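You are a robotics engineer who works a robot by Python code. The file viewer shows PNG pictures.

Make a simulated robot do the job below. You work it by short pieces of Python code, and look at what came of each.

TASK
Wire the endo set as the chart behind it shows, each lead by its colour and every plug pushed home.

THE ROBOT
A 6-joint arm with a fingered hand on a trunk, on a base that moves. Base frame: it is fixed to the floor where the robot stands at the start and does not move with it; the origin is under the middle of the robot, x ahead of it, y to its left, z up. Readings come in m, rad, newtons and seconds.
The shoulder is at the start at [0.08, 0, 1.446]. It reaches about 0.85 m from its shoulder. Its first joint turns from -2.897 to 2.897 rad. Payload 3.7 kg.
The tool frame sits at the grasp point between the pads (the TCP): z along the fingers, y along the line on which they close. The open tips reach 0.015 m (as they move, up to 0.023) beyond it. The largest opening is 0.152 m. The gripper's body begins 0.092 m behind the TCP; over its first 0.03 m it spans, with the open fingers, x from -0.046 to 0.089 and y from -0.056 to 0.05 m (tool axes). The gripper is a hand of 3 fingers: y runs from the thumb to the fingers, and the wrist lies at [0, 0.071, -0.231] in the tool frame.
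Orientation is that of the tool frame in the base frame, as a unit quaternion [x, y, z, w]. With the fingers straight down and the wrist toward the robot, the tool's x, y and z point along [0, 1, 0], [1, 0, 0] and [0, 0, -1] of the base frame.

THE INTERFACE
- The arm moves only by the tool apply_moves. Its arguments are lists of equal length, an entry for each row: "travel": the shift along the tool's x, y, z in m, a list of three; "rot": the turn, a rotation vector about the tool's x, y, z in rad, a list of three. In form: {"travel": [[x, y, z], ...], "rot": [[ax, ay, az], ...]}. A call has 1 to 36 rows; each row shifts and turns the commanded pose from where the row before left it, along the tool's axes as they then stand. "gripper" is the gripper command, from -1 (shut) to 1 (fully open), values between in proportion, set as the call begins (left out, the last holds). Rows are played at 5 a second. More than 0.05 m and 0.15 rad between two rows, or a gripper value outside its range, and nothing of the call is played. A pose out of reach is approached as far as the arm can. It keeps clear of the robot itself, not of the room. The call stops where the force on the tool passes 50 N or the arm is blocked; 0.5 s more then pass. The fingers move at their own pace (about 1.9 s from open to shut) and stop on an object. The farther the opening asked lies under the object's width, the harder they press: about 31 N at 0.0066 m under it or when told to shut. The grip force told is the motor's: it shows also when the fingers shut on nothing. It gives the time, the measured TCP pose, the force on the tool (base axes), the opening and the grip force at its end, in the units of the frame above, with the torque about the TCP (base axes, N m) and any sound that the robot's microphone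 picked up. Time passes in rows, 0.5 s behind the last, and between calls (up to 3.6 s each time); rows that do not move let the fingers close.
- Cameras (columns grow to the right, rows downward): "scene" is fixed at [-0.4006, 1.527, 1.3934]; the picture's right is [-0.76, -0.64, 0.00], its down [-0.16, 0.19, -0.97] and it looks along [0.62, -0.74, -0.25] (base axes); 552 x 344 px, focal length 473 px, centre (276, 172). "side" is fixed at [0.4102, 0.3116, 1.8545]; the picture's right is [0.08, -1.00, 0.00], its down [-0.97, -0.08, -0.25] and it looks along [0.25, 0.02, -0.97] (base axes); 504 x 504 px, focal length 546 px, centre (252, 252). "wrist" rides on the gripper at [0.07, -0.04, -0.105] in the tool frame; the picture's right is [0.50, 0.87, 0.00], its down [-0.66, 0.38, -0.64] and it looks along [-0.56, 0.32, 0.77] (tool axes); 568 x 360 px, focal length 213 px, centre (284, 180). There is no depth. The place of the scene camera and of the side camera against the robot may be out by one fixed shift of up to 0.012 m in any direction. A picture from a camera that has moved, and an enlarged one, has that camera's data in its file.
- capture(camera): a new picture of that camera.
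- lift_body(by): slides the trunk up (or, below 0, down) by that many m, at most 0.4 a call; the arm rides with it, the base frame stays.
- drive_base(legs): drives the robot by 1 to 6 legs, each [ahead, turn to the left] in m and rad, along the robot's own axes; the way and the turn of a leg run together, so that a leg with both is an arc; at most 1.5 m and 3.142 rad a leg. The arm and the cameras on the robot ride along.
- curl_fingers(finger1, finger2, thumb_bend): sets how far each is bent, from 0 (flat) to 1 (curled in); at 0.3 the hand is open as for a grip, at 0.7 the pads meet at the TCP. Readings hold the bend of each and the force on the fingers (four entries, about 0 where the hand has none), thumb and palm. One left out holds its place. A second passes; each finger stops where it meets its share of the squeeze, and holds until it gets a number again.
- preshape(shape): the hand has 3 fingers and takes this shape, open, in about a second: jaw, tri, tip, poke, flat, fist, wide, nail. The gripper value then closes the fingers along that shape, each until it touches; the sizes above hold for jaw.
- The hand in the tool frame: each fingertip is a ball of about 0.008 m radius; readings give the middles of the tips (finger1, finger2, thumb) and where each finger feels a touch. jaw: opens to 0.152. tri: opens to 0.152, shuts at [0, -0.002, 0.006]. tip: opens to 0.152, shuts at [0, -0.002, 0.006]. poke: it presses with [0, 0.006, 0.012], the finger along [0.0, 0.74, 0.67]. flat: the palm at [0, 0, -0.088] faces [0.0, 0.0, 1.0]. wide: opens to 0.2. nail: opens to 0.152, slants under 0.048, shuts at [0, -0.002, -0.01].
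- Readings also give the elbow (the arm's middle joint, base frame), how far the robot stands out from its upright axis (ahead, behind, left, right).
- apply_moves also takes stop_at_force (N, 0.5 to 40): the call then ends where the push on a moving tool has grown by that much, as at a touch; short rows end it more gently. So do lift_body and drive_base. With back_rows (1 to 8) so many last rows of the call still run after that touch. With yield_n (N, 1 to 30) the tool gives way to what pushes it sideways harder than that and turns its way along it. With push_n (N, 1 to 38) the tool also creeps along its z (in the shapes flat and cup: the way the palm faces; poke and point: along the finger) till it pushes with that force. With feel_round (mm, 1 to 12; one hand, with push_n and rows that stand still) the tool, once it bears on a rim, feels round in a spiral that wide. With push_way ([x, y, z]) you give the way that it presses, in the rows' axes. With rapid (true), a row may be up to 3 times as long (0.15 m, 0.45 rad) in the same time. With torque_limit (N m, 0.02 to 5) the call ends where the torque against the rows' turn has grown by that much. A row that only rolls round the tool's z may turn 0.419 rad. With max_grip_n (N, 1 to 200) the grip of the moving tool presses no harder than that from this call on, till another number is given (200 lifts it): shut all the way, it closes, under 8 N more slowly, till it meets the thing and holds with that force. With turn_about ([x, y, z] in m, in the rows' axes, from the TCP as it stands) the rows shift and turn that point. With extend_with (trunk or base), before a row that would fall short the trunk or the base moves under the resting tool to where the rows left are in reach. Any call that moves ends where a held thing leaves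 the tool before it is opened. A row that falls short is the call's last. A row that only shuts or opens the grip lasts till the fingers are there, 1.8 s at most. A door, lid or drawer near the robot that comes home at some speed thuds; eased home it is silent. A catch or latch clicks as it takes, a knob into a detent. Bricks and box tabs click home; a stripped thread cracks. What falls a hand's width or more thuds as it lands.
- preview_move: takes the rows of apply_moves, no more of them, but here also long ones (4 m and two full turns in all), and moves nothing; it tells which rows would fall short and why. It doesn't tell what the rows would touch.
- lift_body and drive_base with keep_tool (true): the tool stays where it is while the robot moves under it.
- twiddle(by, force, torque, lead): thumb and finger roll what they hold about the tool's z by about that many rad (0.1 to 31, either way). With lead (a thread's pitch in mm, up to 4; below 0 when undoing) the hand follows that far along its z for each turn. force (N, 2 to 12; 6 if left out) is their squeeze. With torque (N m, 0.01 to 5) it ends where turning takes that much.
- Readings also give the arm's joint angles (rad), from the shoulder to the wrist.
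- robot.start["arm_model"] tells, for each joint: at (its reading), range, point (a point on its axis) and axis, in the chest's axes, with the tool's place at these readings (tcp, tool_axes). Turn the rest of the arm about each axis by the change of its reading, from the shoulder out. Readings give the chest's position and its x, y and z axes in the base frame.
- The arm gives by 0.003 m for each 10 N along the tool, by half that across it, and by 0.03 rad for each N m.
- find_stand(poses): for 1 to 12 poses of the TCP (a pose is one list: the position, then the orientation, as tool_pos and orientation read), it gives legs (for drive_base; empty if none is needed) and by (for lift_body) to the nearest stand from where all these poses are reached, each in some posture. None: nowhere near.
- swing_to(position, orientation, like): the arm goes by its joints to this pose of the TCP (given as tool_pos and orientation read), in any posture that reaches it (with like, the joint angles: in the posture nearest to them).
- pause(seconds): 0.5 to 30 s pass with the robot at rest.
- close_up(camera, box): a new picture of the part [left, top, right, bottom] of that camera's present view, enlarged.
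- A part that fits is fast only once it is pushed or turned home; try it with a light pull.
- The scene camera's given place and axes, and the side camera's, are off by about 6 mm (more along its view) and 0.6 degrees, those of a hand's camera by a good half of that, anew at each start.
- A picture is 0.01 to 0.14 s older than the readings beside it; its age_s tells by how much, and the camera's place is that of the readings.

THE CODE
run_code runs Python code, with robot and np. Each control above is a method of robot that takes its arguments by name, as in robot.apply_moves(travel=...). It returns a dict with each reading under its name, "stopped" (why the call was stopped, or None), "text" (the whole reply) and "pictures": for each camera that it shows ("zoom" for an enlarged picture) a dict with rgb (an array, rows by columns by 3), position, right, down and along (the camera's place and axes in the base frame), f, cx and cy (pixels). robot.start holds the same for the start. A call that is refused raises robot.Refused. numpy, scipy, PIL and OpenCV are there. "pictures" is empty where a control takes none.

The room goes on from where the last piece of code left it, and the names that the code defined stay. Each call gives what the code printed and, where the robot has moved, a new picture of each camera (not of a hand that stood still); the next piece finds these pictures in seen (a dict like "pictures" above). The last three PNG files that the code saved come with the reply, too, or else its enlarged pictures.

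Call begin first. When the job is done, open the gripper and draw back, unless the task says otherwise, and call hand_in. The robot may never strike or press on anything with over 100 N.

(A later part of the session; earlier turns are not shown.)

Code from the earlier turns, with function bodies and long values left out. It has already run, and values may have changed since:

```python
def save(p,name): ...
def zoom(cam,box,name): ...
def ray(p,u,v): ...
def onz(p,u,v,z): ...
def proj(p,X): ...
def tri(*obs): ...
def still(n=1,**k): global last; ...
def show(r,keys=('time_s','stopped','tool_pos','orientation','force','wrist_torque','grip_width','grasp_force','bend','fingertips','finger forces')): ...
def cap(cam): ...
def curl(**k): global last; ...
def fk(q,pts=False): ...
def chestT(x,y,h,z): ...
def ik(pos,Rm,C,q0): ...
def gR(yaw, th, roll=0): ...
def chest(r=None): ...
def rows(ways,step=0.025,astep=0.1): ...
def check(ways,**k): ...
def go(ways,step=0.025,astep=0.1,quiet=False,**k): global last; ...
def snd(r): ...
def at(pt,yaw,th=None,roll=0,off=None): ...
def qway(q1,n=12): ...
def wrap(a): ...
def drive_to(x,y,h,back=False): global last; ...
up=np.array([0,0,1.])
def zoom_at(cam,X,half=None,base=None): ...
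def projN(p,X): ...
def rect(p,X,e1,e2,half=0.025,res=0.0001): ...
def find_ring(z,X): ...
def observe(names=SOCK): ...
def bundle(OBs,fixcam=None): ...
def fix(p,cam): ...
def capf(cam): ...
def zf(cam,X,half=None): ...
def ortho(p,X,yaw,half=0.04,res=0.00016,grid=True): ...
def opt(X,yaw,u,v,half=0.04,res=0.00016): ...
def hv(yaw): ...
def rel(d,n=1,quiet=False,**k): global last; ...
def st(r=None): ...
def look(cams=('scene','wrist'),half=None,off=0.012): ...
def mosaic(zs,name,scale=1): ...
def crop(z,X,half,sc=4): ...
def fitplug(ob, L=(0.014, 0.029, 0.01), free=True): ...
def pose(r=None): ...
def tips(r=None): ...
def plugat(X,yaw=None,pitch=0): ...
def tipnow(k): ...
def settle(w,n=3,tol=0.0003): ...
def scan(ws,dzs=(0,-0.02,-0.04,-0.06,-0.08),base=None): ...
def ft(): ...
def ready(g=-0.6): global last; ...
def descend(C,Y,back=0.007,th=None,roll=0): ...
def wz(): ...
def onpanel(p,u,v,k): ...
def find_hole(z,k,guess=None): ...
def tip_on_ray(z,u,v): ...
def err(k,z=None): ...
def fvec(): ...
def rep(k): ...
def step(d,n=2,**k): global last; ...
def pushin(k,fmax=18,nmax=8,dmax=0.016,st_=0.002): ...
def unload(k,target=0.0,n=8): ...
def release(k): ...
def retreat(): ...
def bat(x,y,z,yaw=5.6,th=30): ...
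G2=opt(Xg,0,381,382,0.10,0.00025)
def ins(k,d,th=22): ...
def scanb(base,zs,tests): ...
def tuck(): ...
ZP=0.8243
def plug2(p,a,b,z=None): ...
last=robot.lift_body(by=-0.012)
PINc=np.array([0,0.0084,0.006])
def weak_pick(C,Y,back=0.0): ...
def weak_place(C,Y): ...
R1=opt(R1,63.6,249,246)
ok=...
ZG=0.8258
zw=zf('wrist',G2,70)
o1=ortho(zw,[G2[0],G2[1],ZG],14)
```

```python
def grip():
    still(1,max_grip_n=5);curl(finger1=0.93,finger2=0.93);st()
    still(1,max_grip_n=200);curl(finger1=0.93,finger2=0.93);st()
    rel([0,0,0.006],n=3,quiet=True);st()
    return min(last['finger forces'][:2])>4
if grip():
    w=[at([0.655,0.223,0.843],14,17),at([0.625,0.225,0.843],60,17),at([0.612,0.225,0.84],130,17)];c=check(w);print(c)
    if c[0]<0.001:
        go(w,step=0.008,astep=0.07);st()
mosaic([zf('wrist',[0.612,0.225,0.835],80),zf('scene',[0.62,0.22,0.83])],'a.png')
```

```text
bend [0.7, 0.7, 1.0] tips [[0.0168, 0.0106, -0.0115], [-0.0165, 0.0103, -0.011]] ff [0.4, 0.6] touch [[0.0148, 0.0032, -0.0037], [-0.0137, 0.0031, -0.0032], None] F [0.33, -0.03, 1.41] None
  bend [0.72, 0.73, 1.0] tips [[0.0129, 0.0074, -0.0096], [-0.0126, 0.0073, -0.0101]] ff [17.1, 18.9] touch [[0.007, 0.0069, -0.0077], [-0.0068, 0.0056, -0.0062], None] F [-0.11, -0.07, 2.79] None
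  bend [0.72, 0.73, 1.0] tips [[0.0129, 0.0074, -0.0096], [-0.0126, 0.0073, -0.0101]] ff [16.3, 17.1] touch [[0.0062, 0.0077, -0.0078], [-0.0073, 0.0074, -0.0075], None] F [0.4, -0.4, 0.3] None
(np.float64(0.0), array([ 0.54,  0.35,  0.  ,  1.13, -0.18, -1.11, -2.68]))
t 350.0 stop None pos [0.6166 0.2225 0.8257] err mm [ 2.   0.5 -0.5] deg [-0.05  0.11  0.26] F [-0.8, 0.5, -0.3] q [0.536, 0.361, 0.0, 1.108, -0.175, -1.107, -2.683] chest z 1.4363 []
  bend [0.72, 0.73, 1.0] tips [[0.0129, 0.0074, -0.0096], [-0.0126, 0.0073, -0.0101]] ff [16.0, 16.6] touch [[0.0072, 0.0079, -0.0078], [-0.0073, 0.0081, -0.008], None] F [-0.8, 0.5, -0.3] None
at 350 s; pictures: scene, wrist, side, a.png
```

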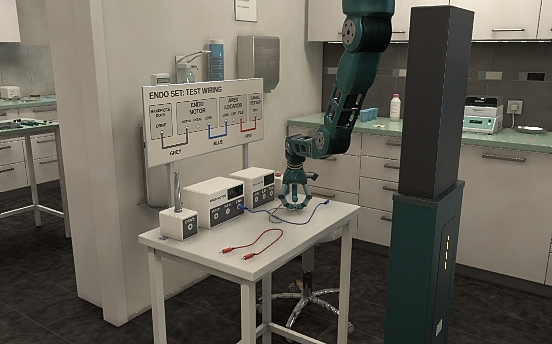

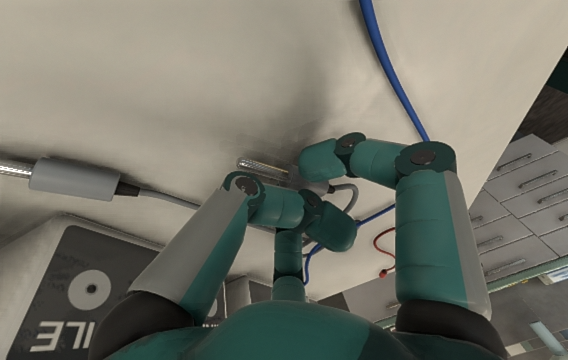

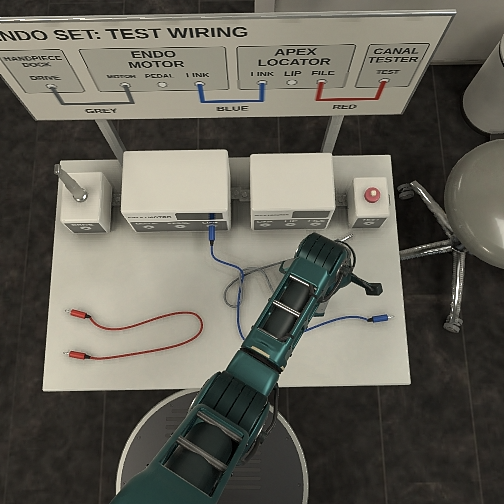

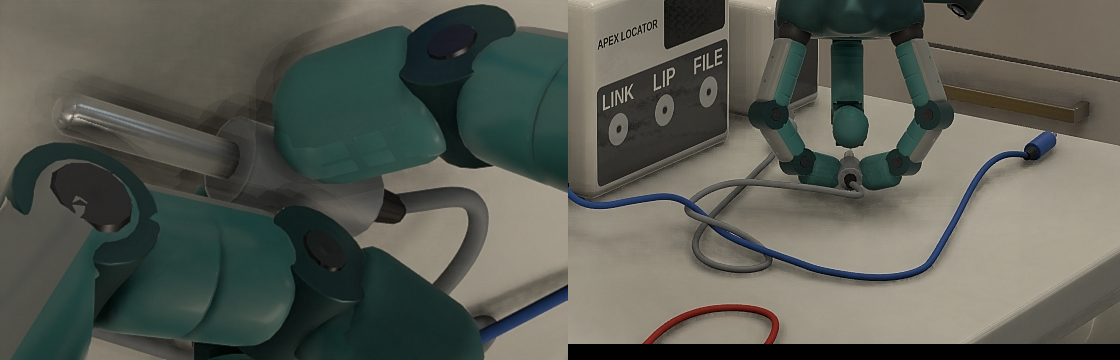

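```python
def put_down():
    rel([0,0,-0.014],n=7,stop_at_force=2,quiet=True);rel([0,0,0.003],quiet=True);st()
    still(1,max_grip_n=3);curl(finger1=0.5,finger2=0.5);st()
    rel([0,0,0.004],n=3,quiet=True);st()
    rel([0,0,0.006],n=3,quiet=True);st()
    rel([0,0,0.03],n=4,quiet=True);st()
put_down()
w=[at([0.61,0.23,0.895],60,30),at([0.61,0.23,0.895],-20,30),at([0.60,0.235,0.895],-50,28)];print(check(w));go(w,astep=0.12)
ready()
Xg=np.array([0.615,0.222,ZG]);zw=zf('wrist',Xg,80)
mosaic([ortho(zw,Xg,-50,half=0.06,res=0.0002),zf('scene',Xg)],'a.png')
```

```text
bend [0.72, 0.73, 1.0] tips [[0.0129, 0.0074, -0.0096], [-0.0126, 0.0073, -0.0101]] ff [16.1, 16.7] touch [[0.0066, 0.0083, -0.0083], [-0.007, 0.008, -0.0083], None] F [-0.8, 0.3, -0.3] None
  bend [0.67, 0.68, 1.0] tips [[0.0195, 0.0114, -0.0068], [-0.0175, 0.0097, -0.0077]] ff [0.3, 0.7] touch [[0.0175, 0.0045, 0.0022], [-0.0157, 0.0043, 0.0005], None] F [0.05, 0.06, -0.03] None
  bend [0.61, 0.62, 1.0] tips [[0.0274, 0.016, -0.0033], [-0.0259, 0.0152, -0.0038]] ff [0.0, 0.0] touch None F [-0.2, -0.1, -0.4] None
  bend [0.59, 0.59, 1.0] tips [[0.029, 0.0168, -0.0022], [-0.0296, 0.0176, -0.0025]] ff [0.0, 0.0] touch None F [-0.3, -0.2, -0.1] None
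  bend [0.56, 0.57, 1.0] tips [[0.0318, 0.0181, 0.0006], [-0.0301, 0.0183, 0.0011]] ff [0.0, 0.0] touch None F [-1.4, -0.9, 0.4] None
(np.float64(0.0), array([ 0.46,  0.14,  0.  ,  1.62,  0.1 , -1.95,  0.51]))
t 363.3 stop None pos [0.5975 0.2338 0.8785] err mm [-1.7 -2.2 -2.2] deg [ 0.4   0.03 -0.33] F [-0.3, -0.2, 0.8] q [0.473, 0.143, 0.0, 1.611, 0.108, -1.941, 0.511] chest z 1.4354 []
368.9 [0.67, 0.68, 1.0] [[0.0203, 0.0122, -0.0098], [-0.0197, 0.0121, -0.01]] [0.0, 0.1]
at 369 s; pictures: scene, wrist, side, a.png
```

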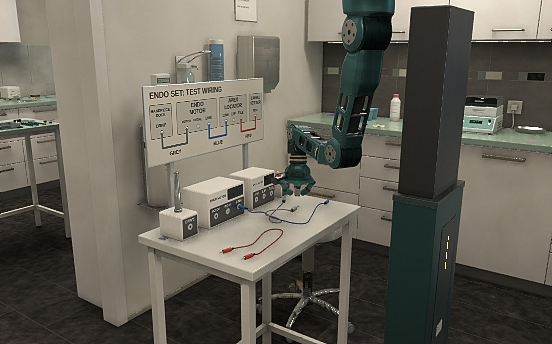

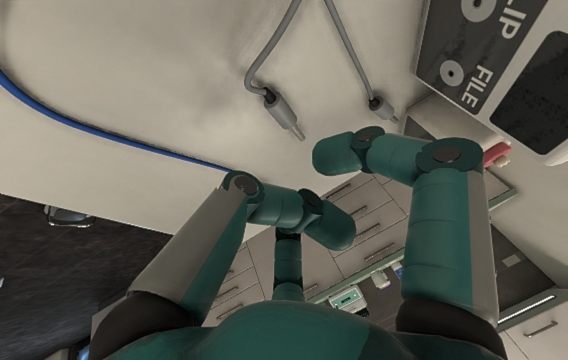

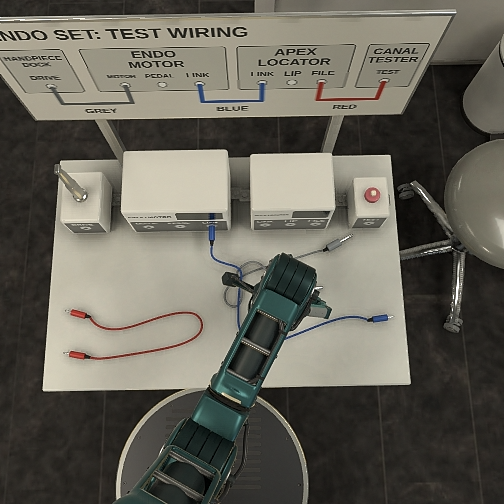

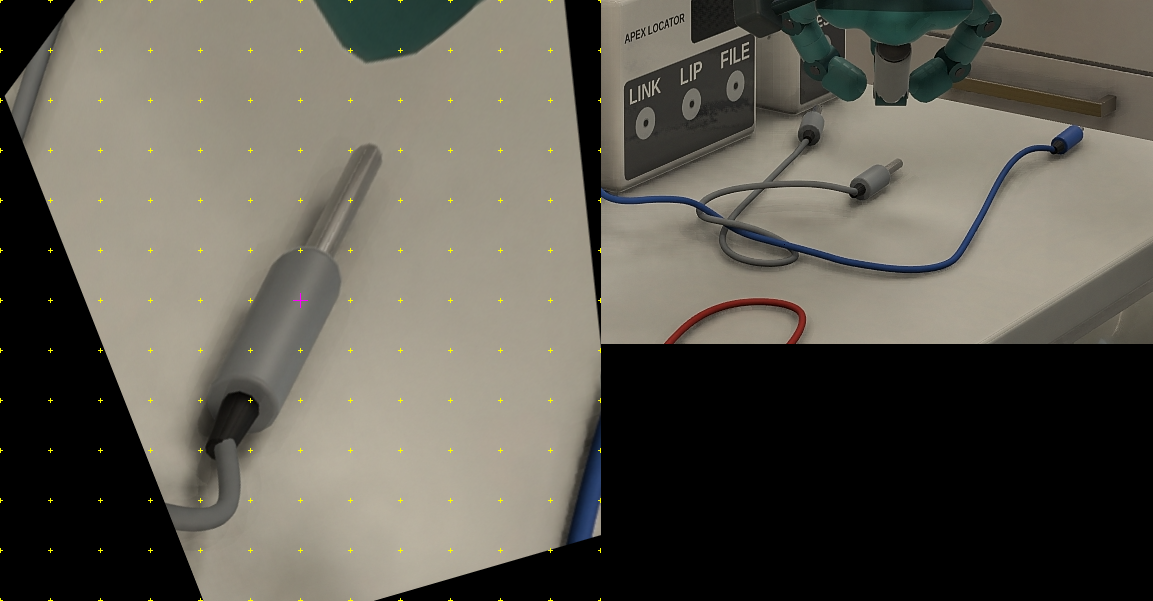

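```python
Cg=opt(Xg,-50,271,346,0.06,0.0002);Yg=-76.3
go([at(Cg+[0,0,0.045],Yg)]);still(1)
zw=zf('wrist',Cg,80);o1=ortho(zw,Cg,Yg)
descend(Cg,Yg,back=0.009)
mosaic([o1,zf('wrist',Cg,80),zf('scene',Cg)],'a.png')
```

```text
t 370.3 stop None pos [0.6127 0.2327 0.8578] err mm [-0.3 -2.   1.2] deg [-0.56  0.05 -0.21] F [0.2, 0.1, 0.9] q [0.436, 0.251, 0.0, 1.388, 0.211, -1.78, 1.007] chest z 1.4354 []
t 371.7 stop None pos [0.6106 0.2418 0.8311] err mm [-0.3 -1.7 -2.7] deg [-0.08 -0.27 -0.01] F [0.2, -0.5, -0.1] q [0.419, 0.239, 0.0, 1.302, 0.218, -1.679, 0.998] chest z 1.4354 []
t 376.1 stop stopped in row 14: the force on the tool changed by as much as was asked; the commanded pose now lies on the row's line, as far along as the tool got pos [0.613  0.2442 0.8168] err mm [2.1 0.8 6. ] deg [-0.16  0.2   0.07] F [-0.5, 0.3, 0.8] q [0.41, 0.258, 0.0, 1.218, 0.213, -1.621, 0.995] chest z 1.4354 []
  bend [0.68, 0.67, 1.0] tips [[0.0199, 0.0118, -0.0102], [-0.0197, 0.0121, -0.01]] ff [0.3, 0.2] touch None F [-0.4, 0.17, 0.34] None
[[0.6338 0.2428 0.831 ]
 [0.5954 0.233  0.8311]
 [0.615  0.235  0.8665]]
at 377 s; pictures: scene, wrist, side, a.png
```

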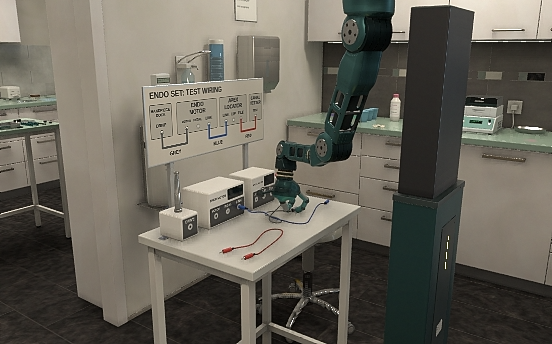

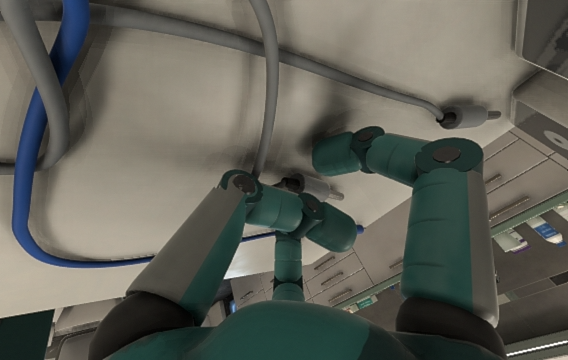

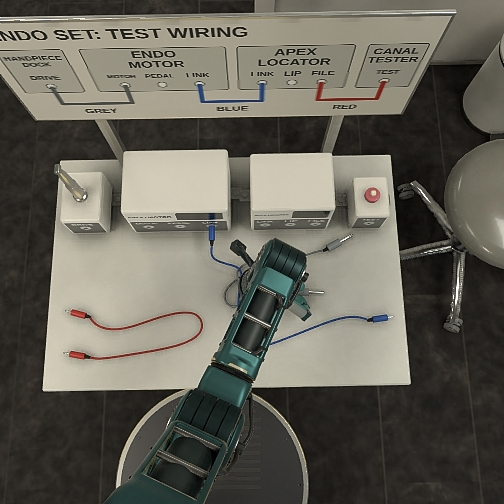

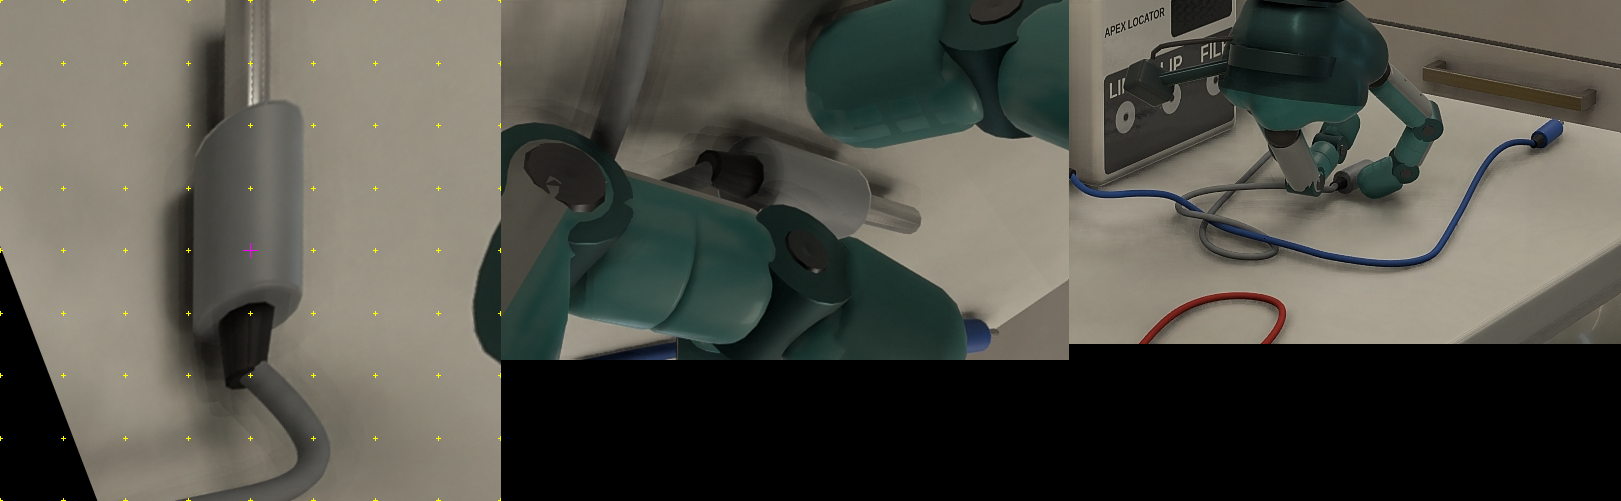

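```python
Cg=opt(Cg,Yg,249,222)
G=Cg-hv(Yg)*0.0085
rel([0,0,0.003],quiet=True)
w=at([G[0],G[1],0.8335],Yg);go([w],step=0.002,stop_at_force=3);still(1);settle(w,n=2,tol=0.0007)
go([at([G[0],G[1],0.825],Yg)],step=0.0015,stop_at_force=2);still(2);st();T=tips();print(T)
m=T[:2].mean(0)-Cg;print('along',m@hv(Yg),'left',m@hv(Yg+90))
mosaic([wz(),zf('scene',Cg)],'a.png')
```

```text
t 378.1 stop None pos [0.6108 0.2395 0.8201] err mm [-1.5  0.8  0.8] deg [ 0.13 -0.07  0.07] F [0.6, 0.4, -0.4] q [0.429, 0.26, 0.0, 1.23, 0.218, -1.635, 0.977] chest z 1.4354 []
t 381.2 stop stopped in row 4: the force on the tool changed by as much as was asked; the commanded pose now lies on the row's line, as far along as the tool got pos [0.6123 0.24   0.8171] err mm [0.  1.3 6.3] deg [-0.04 -0.2  -0.14] F [0.0, -0.7, 0.1] q [0.428, 0.262, 0.0, 1.213, 0.216, -1.618, 0.979] chest z 1.4354 []
  bend [0.67, 0.68, 1.0] tips [[0.0199, 0.0118, -0.0102], [-0.0197, 0.0121, -0.01]] ff [0.1, 0.4] touch [None, [-0.0182, 0.0055, -0.0026], None] F [0.31, -0.27, -0.01] None
[[0.6325 0.2382 0.8307]
 [0.5941 0.2286 0.8305]
 [0.6135 0.2305 0.866 ]]
along -0.0051687388905530835 left -0.00018732224907380018
at 382 s; pictures: scene, wrist, side, a.png
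```

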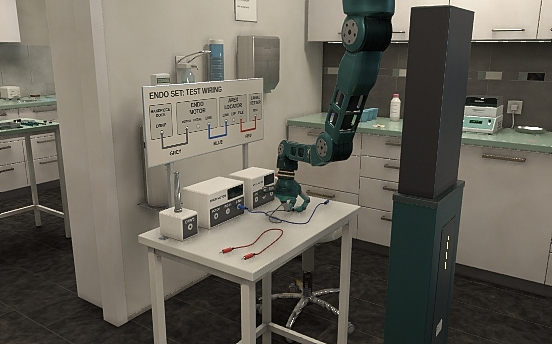

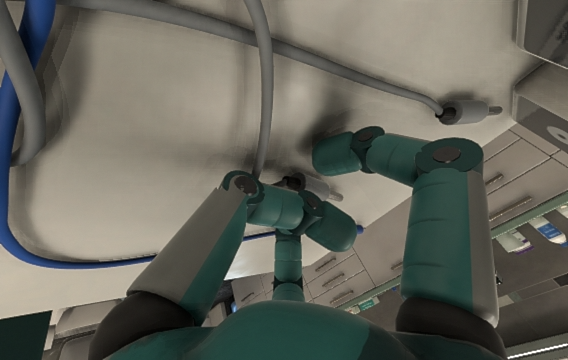

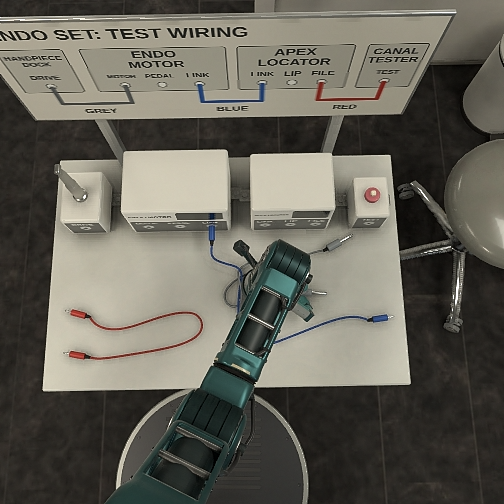

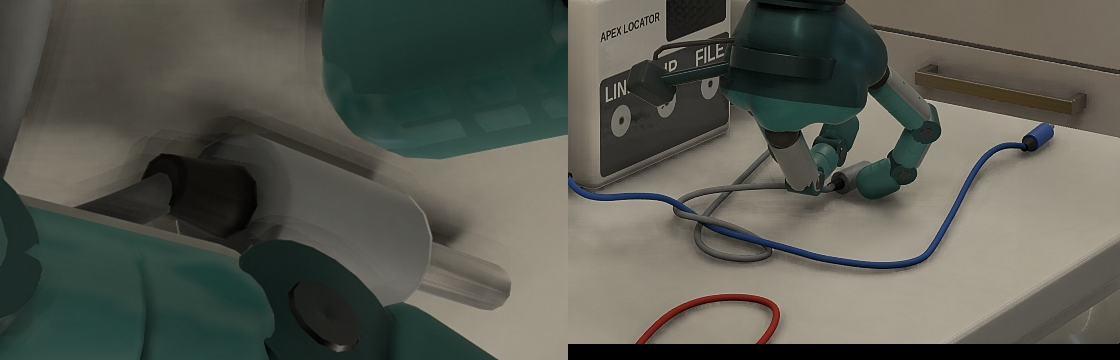

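```python
z=wz()
def relplug(z,tip,rear,zz,Ltip):
    A=onz(z,*tip,zz);B=onz(z,*rear,zz);d=(A-B)/np.linalg.norm(A-B);Y=np.degrees(np.arctan2(d[1],d[0]))
    T=tips();m=T[:2].mean(0)-B;print('len',np.linalg.norm(A-B),'heading',Y,'tips ahead of rear pt',m@d,'left',m@hv(Y+90));return A,B,Y
A,B,Y=relplug(z,(508,291),(243,192),ZG,0)
A,B,Y=relplug(z,(508,291),(160,178),ZG,0)
```

```text
len 0.058414517254506415 heading -89.96558962060368 tips ahead of rear pt 0.004967273040948957 left 6.345588185605612e-05
len 0.0692744321997207 heading -88.47070728231621 tips ahead of rear pt 0.015847033683998327 left 0.0014577477541676373
at 382 s; pictures: 888_zoom.png
```

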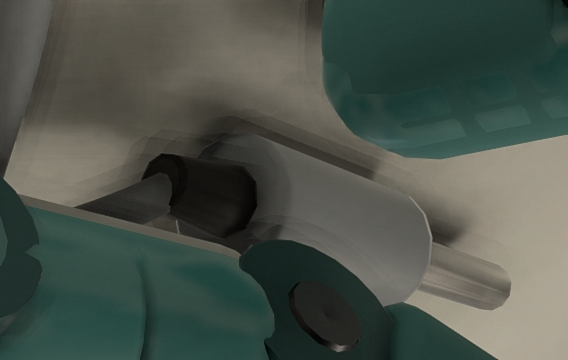

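```python
rel([0,0,0.018],n=4,quiet=True);still(2)
Cg=B+hv(Y)*0.014;zw=zf('wrist',Cg,60)
mosaic([ortho(zw,Cg,Y),zw],'a.png',1.3)
```

```text
at 383 s; pictures: scene, wrist, side, a.png
```

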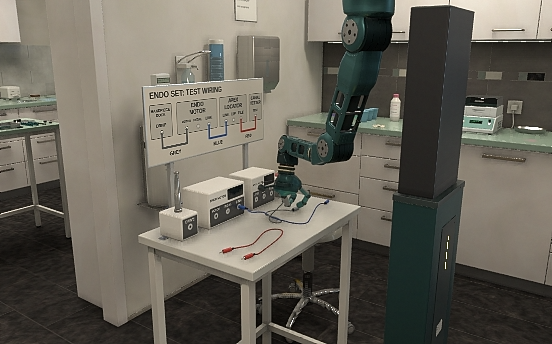

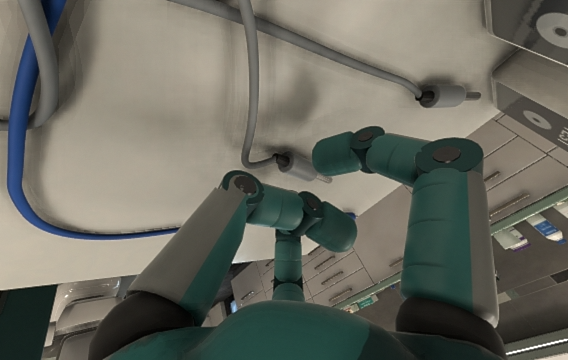

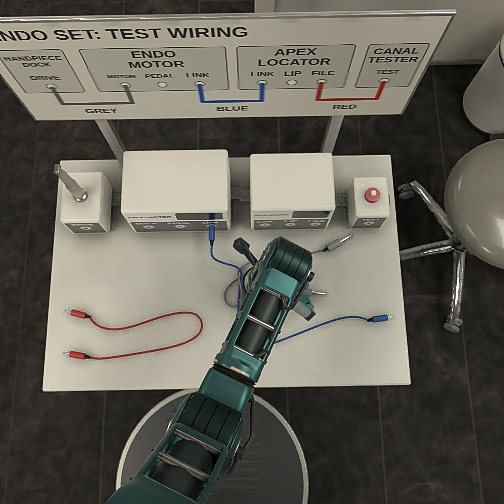

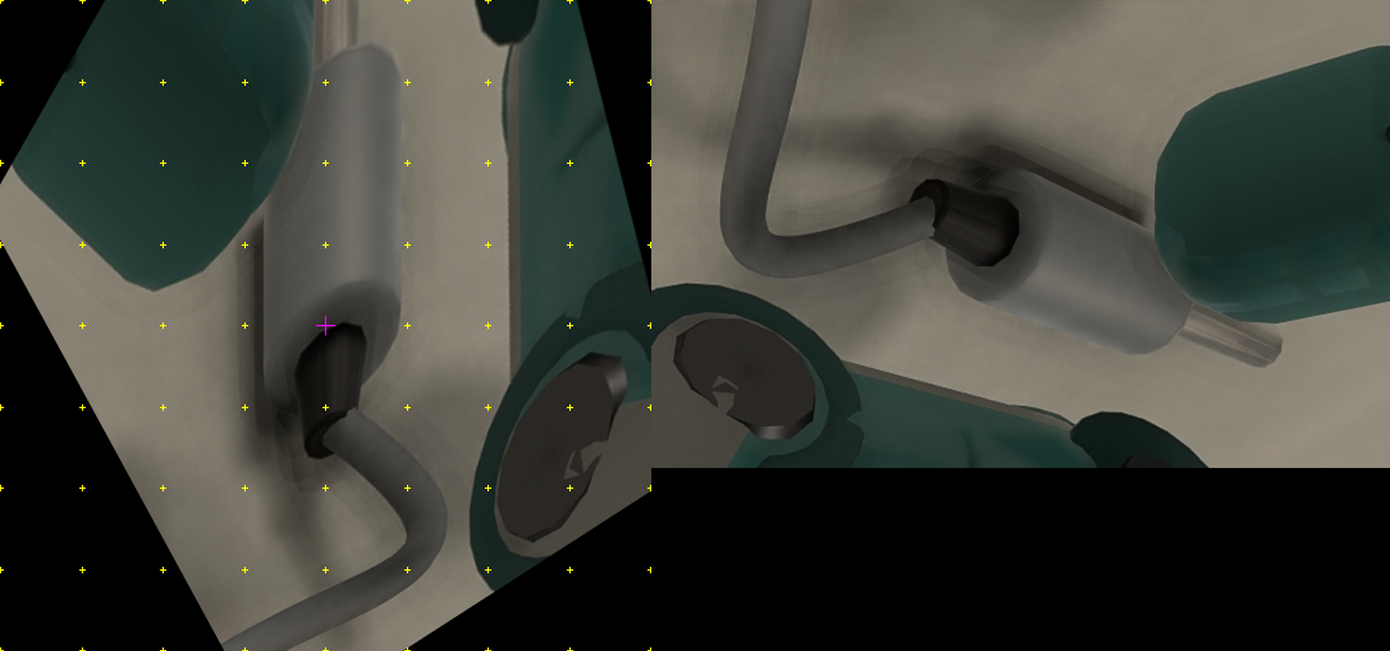

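```python
Cg=opt(Cg,Y,255,182);Yg=-89
descend(Cg,Yg,back=0.007,th=24)
z=wz();mosaic([z],'a.png',2)
```

```text
t 384.4 stop None pos [0.6113 0.2328 0.8344] err mm [ 0.2 -0.8  0.5] deg [-0.29  0.55  0.19] F [-0.5, -1.1, 1.3] q [0.438, 0.291, 0.0, 1.237, 0.251, -1.641, 1.192] chest z 1.4354 []
t 388.7 stop stopped in row 13: the force on the tool changed by as much as was asked; the commanded pose now lies on the row's line, as far along as the tool got pos [0.61   0.2341 0.8174] err mm [-1.1  0.6  6.6] deg [ 0.09  0.06 -0.15] F [-0.1, 1.1, 0.7] q [0.443, 0.297, 0.0, 1.164, 0.257, -1.571, 1.175] chest z 1.4354 []
  bend [0.67, 0.68, 1.0] tips [[0.0199, 0.0118, -0.0102], [-0.0197, 0.0121, -0.01]] ff [0.2, 0.3] touch [None, [-0.0185, 0.0053, -0.002], None] F [-0.3, 0.45, 0.31] None
[[0.63   0.2278 0.8315]
 [0.5904 0.2268 0.8315]
 [0.6099 0.2237 0.8668]]
at 389 s; pictures: scene, wrist, side, a.png
```

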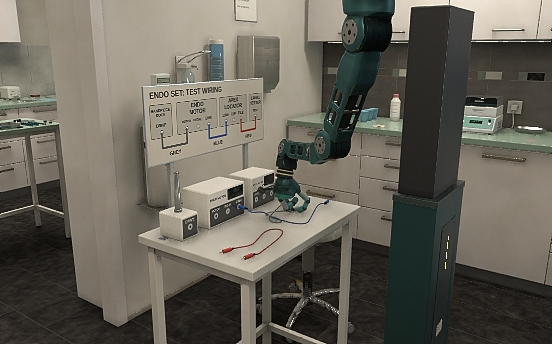

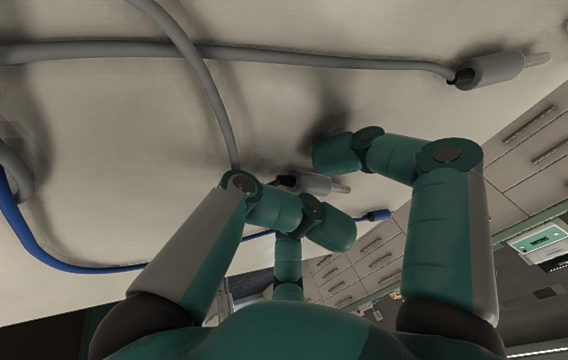

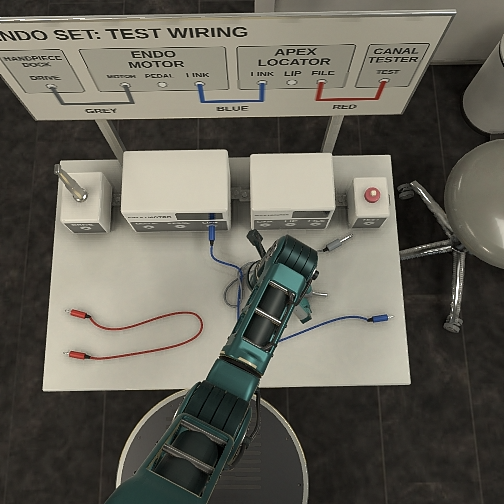

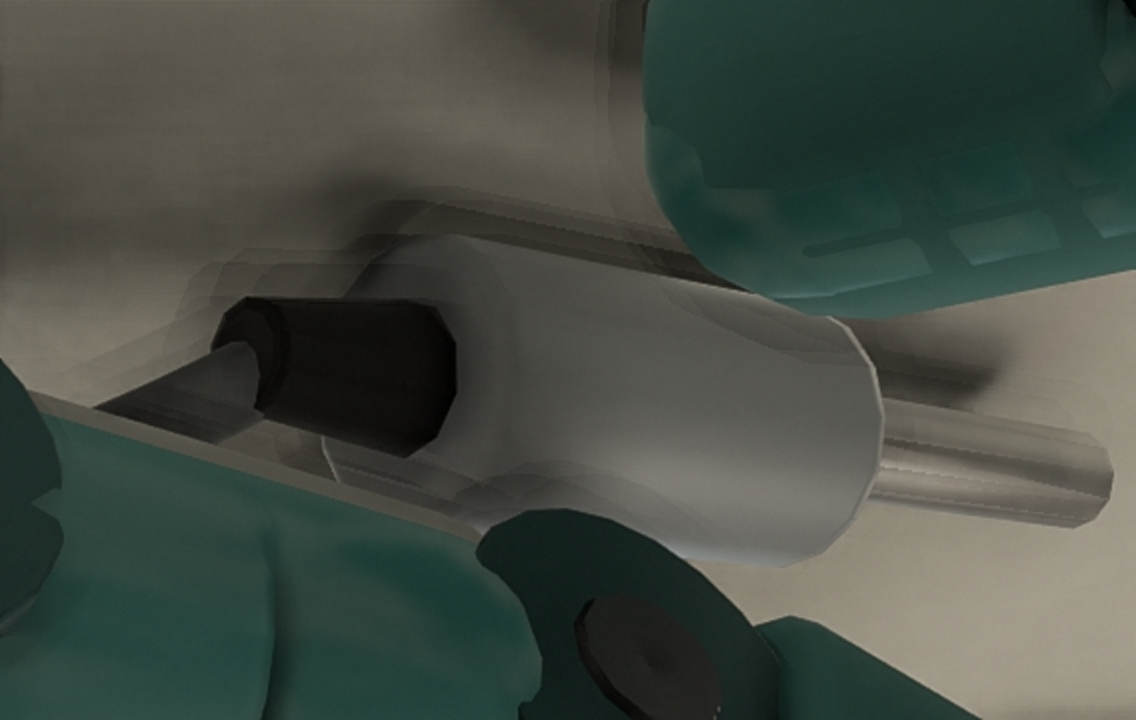

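```python
A,B,Y=relplug(z,(553,242),(207,190),ZG,0)
al=(tips()[:2].mean(0)-B)@hv(Y)
if al<0.0105:
    rel(hv(Y)*(0.0115-al)+up*0.0005,n=2);still(1)
    z=wz();mosaic([z],'a.png',2)
```

```text
len 0.05839798405828704 heading -91.15998305196348 tips ahead of rear pt 0.008173942396379768 left 0.0005431005780304976
t 390.1 None [0.6129, 0.2303, 0.8177] F [-0.2, 0.0, 0.6] ff [0.1, 0.0] []
at 390 s; pictures: scene, wrist, side, a.png
```

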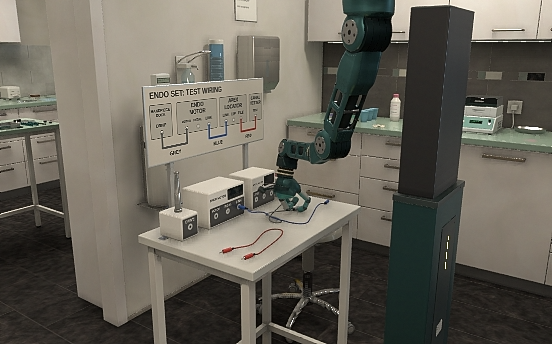

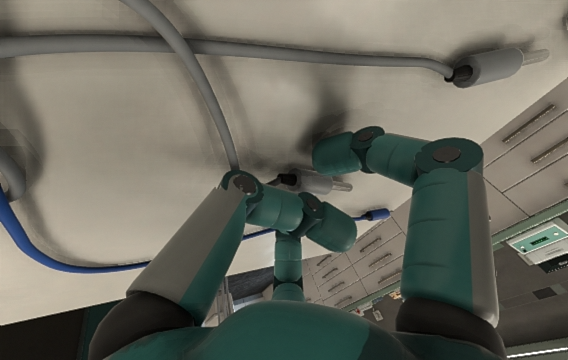

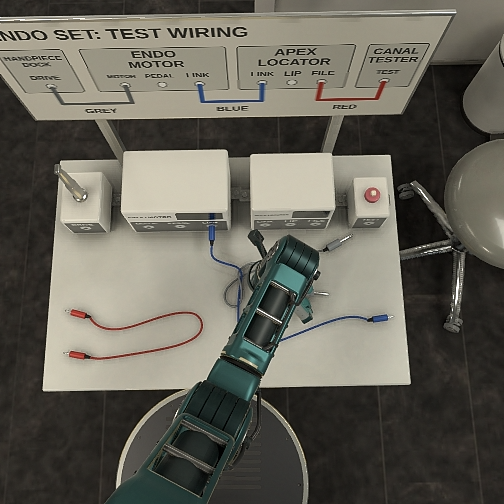

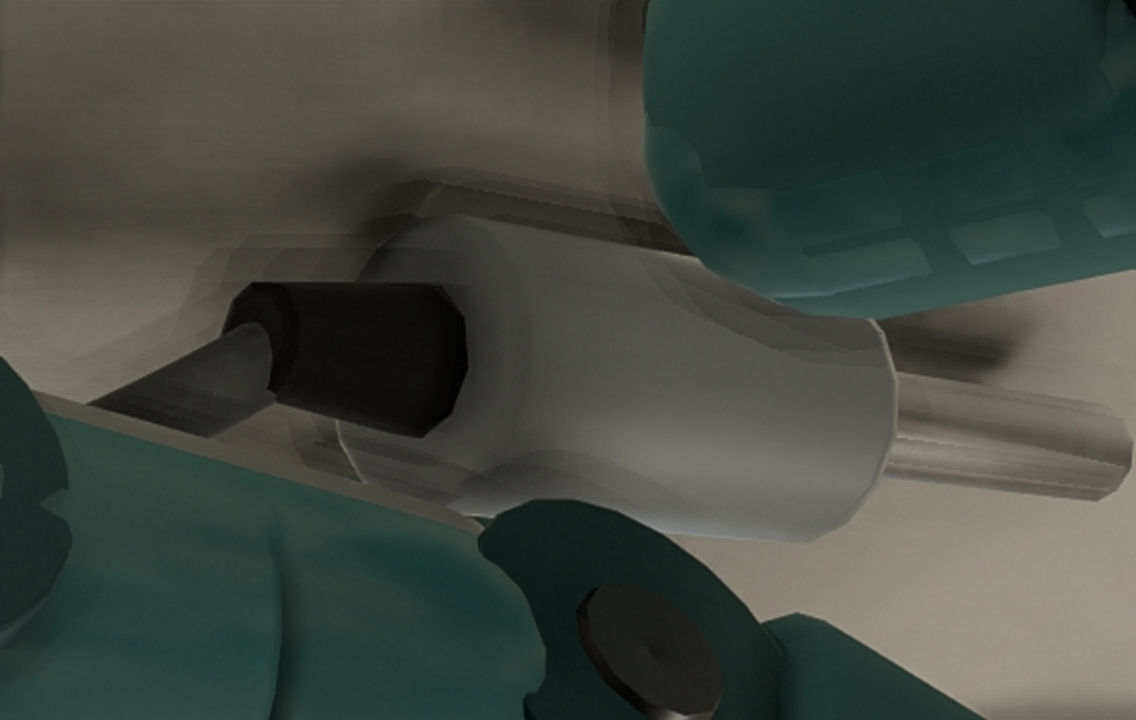

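```python
ok=grip();w0=wz()
if ok:
    rel([0,0,0.02],n=4);st()
mosaic([w0,wz(),zf('scene',Cg)],'a.png')
```

```text
bend [0.73, 0.71, 1.0] tips [[0.013, 0.0083, -0.0125], [-0.0168, 0.0099, -0.0114]] ff [0.6, 0.6] touch [[0.0046, 0.0077, -0.0062], [-0.0092, 0.0088, -0.0093], None] F [-0.04, 0.31, 0.09] None
  bend [0.75, 0.67, 1.0] tips [[0.0074, 0.0038, -0.0082], [-0.0197, 0.011, -0.0058]] ff [12.9, 13.0] touch [[-0.0003, 0.0023, -0.0009], [-0.0151, 0.0077, -0.0037], None] F [-0.26, 1.22, 5.58] None
  bend [0.74, 0.67, 1.0] tips [[0.0068, 0.004, -0.0076], [-0.0197, 0.011, -0.0058]] ff [9.1, 8.8] touch [[0.0002, 0.0046, 0.0002], [-0.0147, 0.0094, -0.0037], None] F [0.1, -0.4, -0.9] None
t 396.1 None [0.611, 0.232, 0.8428] F [-0.2, 0.4, -0.5] ff [9.2, 8.7] []
  bend [0.74, 0.67, 1.0] tips [[0.0068, 0.004, -0.0076], [-0.0197, 0.011, -0.0058]] ff [9.2, 8.7] touch [[0.0, 0.0055, 0.0004], [-0.0145, 0.0096, -0.0043], None] F [-0.2, 0.4, -0.5] None
at 396 s; pictures: scene, wrist, side, a.png
```

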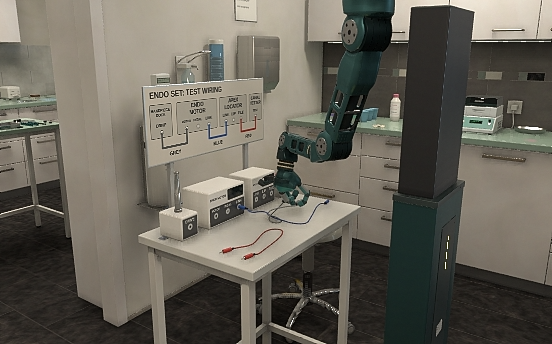

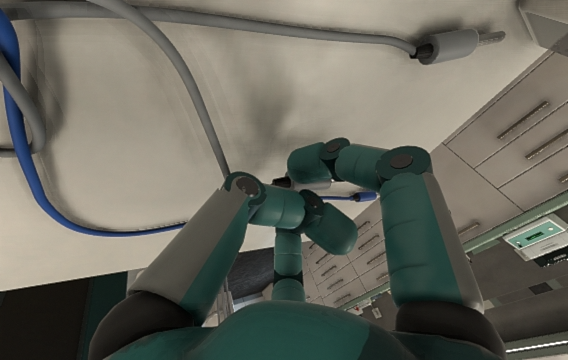

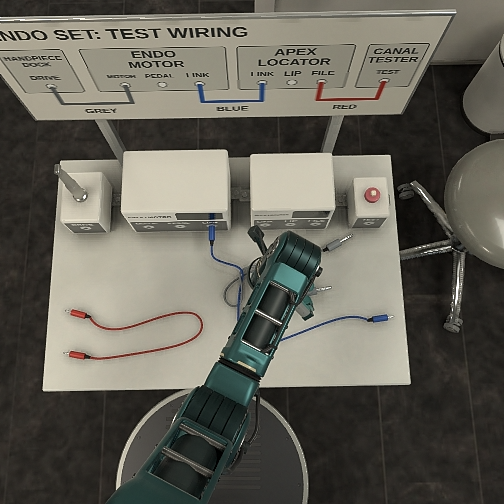

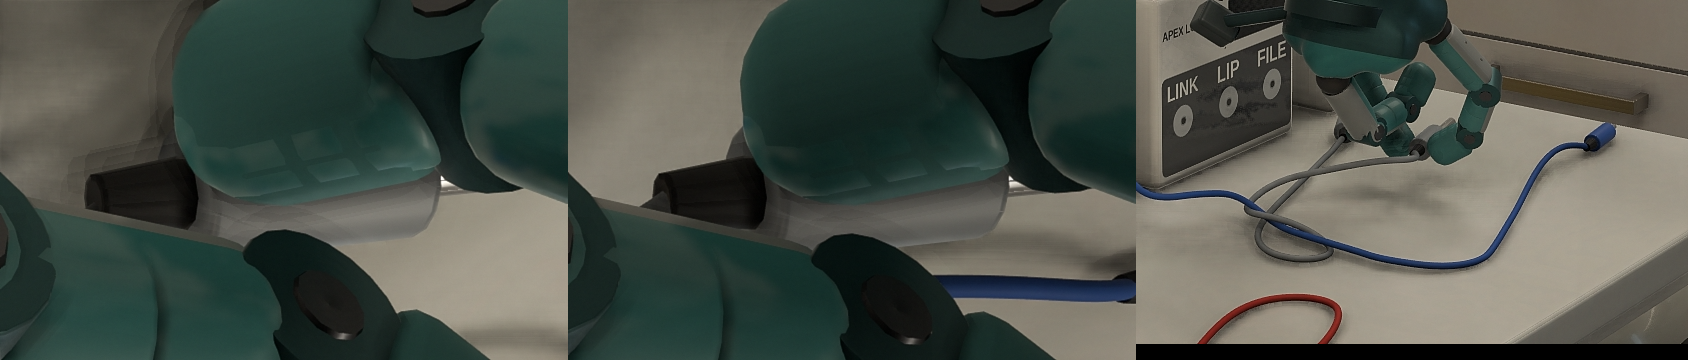

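```python
w=[at([0.60,0.27,0.868],-60,25),at([0.595,0.36,0.872],-15,27),at([0.605,0.45,0.865],20,27),at([0.615,0.495,0.845],25,24)];c=check(w);print(c)
if c[0]<0.001:
    go(w,step=0.008,astep=0.05,stop_at_force=4);st()
mosaic([wz(),zf('scene',[0.61,0.42,0.83],60)],'a.png',1.4)
```

```text
(np.float64(0.0), array([-0.15,  0.15,  0.  ,  1.43, -0.06, -1.85, -0.22]))
t 408.4 stop None pos [0.6159 0.494  0.8294] err mm [ 3.  -0.  -1.5] deg [ 0.14 -0.04  0.32] F [-0.7, -0.9, -0.2] q [-0.15, 0.152, 0.0, 1.421, -0.059, -1.843, -0.222] chest z 1.4352 []
  bend [0.74, 0.67, 1.0] tips [[0.0068, 0.004, -0.0076], [-0.0197, 0.011, -0.0058]] ff [9.0, 8.7] touch [[-0.0005, 0.0054, -0.0004], [-0.014, 0.0088, -0.0046], None] F [-0.7, -0.9, -0.2] None
at 408 s; pictures: scene, wrist, side, a.png
```

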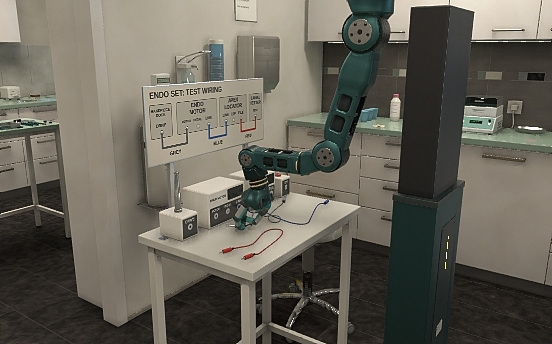

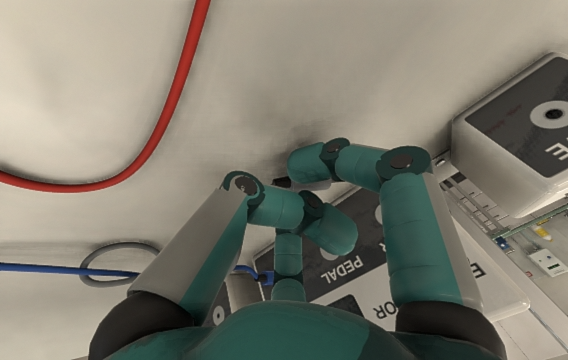

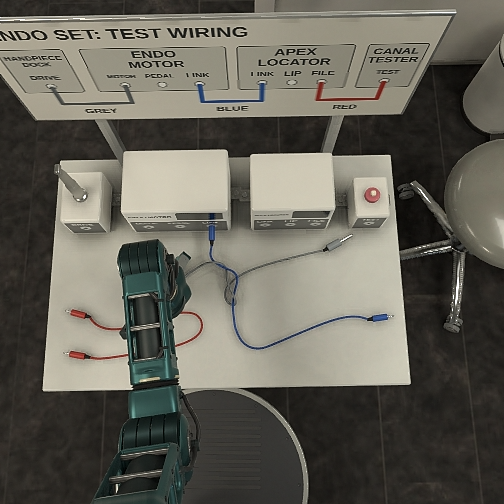

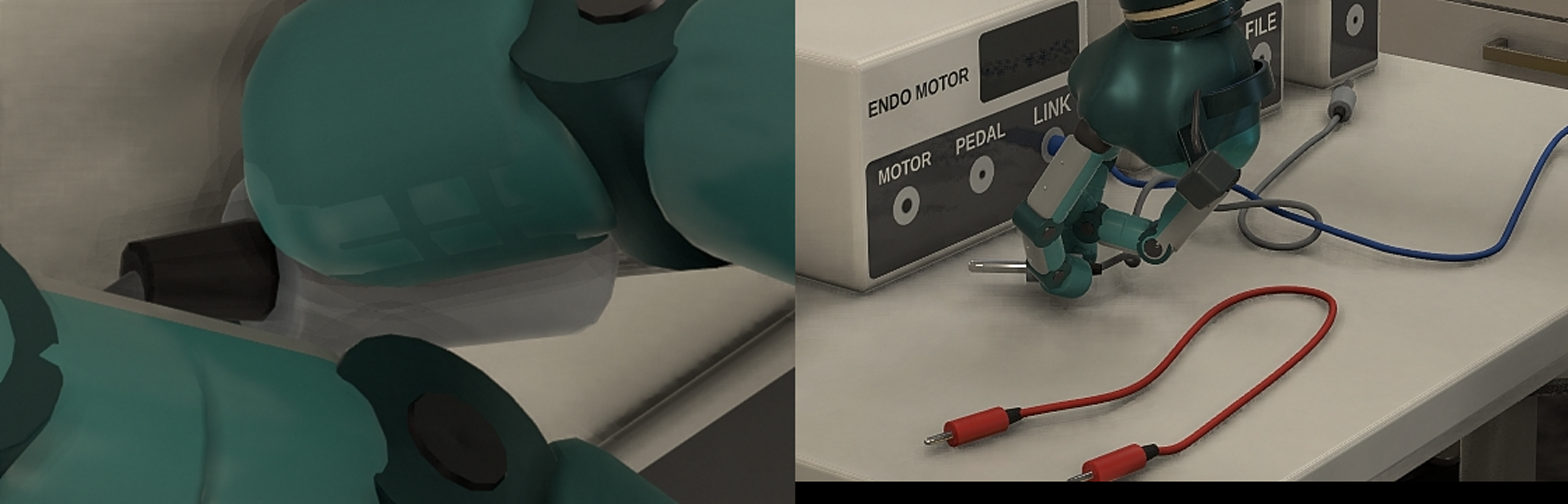

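```python
go([at([0.615,0.50,0.843],12,24)],step=0.008,astep=0.05)
put_down()
w=[at([0.615,0.49,0.895],25,32)];print(check(w));go(w)
ready()
w=[at([0.618,0.50,0.87],28,27)];print(check(w));go(w);still(1)
Xg=np.array([0.625,0.50,ZG]);zw=zf('wrist',Xg,80)
mosaic([ortho(zw,Xg,28,half=0.06,res=0.0002),zf('scene',Xg)],'a.png')
```

```text
t 409.7 stop None pos [0.6127 0.4991 0.83  ] err mm [-0.1 -0.4  1.2] deg [-0.25  0.36 -0.04] F [-0.8, 0.0, -0.2] q [-0.188, 0.152, 0.0, 1.421, 0.012, -1.857, 0.058] chest z 1.4352 []
  bend [0.74, 0.67, 1.0] tips [[0.0071, 0.0046, -0.009], [-0.0197, 0.011, -0.0058]] ff [9.1, 9.1] touch [[-0.0001, 0.0046, -0.0015], [-0.014, 0.0092, -0.0035], None] F [0.3, 0.1, 0.5] None
  bend [0.7, 0.6, 1.0] tips [[0.0134, 0.0079, -0.0029], [-0.0269, 0.0162, -0.002]] ff [0.1, 0.1] touch None F [0.09, -0.01, -0.18] None
  bend [0.61, 0.55, 1.0] tips [[0.0236, 0.0139, 0.0016], [-0.0327, 0.0194, 0.0014]] ff [0.1, 0.0] touch None F [0.3, 0.1, -0.2] None
  bend [0.55, 0.53, 1.0] tips [[0.0318, 0.0186, 0.0044], [-0.036, 0.0208, 0.0041]] ff [0.0, 0.1] touch None F [-0.1, -0.7, -0.3] None
  bend [0.51, 0.5, 1.0] tips [[0.039, 0.0225, 0.0054], [-0.0395, 0.0234, 0.0056]] ff [0.1, 0.0] touch None F [0.4, 0.3, 0.3] None
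(np.float64(0.0), array([-0.12,  0.05,  0.  ,  1.72, -0.04, -1.91, -0.25]))
t 419.0 stop None pos [0.6155 0.4905 0.8803] err mm [ 0.7  0.6 -0.4] deg [ 0.14 -0.11  0.01] F [0.4, 0.6, -0.3] q [-0.12, 0.049, 0.0, 1.721, -0.033, -1.901, -0.248] chest z 1.4352 []
424.3 [0.68, 0.68, 1.0] [[0.0203, 0.0107, -0.0111], [-0.02, 0.012, -0.0097]] [0.1, 0.0]
(np.float64(0.0), array([-0.15,  0.12,  0.  ,  1.56, -0.06, -1.9 , -0.27]))
t 425.1 stop None pos [0.6166 0.4989 0.8533] err mm [-0.1 -0.3 -2.5] deg [-0.23 -0.15  0.17] F [0.1, 0.2, -1.2] q [-0.155, 0.115, 0.0, 1.555, -0.066, -1.885, -0.274] chest z 1.4358 []
at 425 s; pictures: scene, wrist, side, a.png
```

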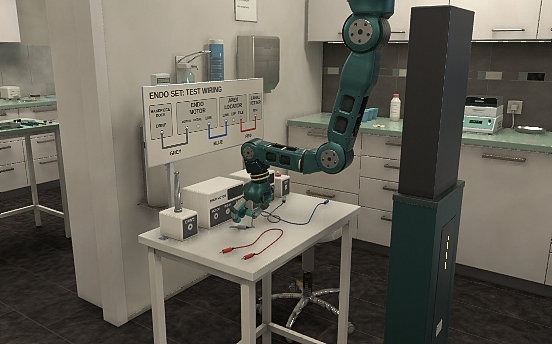

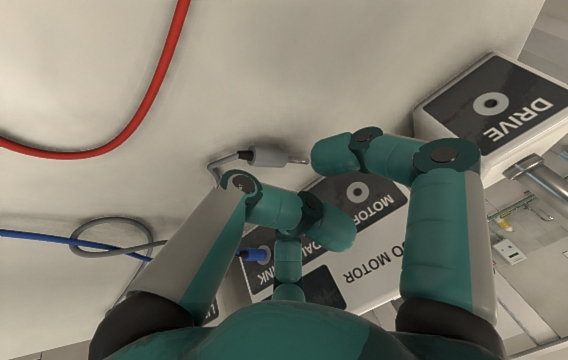

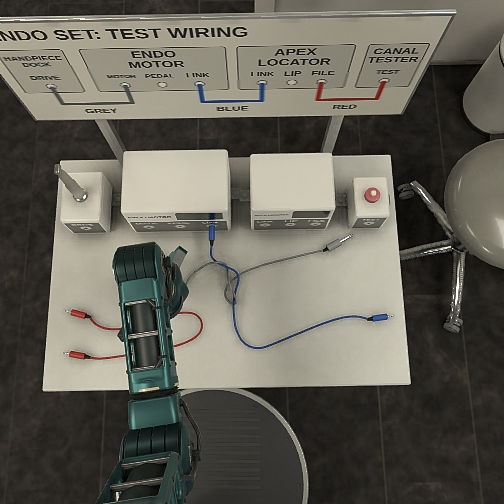

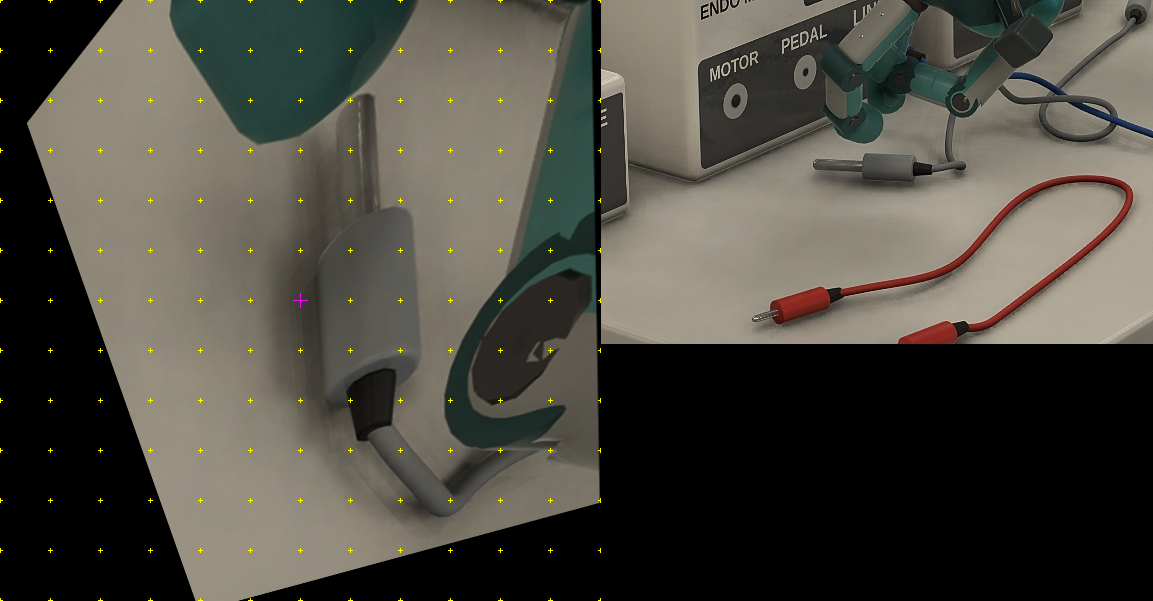

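```python
Cg=opt(Xg,28,369,310,0.06,0.0002);Yg=31
descend(Cg,Yg,back=0.0065,th=24)
z=wz();mosaic([z],'a.png',2)
```

```text
t 426.4 stop None pos [0.6228 0.4821 0.8333] err mm [ 0.6 -0.3 -0.5] deg [0.19 0.26 0.02] F [-0.1, 0.2, -0.1] q [-0.106, 0.168, 0.0, 1.414, -0.098, -1.845, -0.372] chest z 1.4353 []
t 430.7 stop stopped in row 14: the force on the tool changed by as much as was asked; the commanded pose now lies on the row's line, as far along as the tool got pos [0.6217 0.4829 0.8162] err mm [-0.6  0.5  5.4] deg [ 0.29 -0.14  0.24] F [0.0, -0.1, 0.3] q [-0.108, 0.171, 0.0, 1.344, -0.098, -1.772, -0.368] chest z 1.4353 []
  bend [0.68, 0.68, 0.99] tips [[0.0203, 0.0107, -0.0111], [-0.02, 0.012, -0.0097]] ff [1.0, 0.1] touch [[0.0181, 0.0038, -0.0019], None, None] F [-0.03, -0.39, 1.4] None
[[0.6156 0.503  0.8308]
 [0.638  0.4694 0.8299]
 [0.6299 0.4871 0.8645]]
at 431 s; pictures: scene, wrist, side, a.png
```

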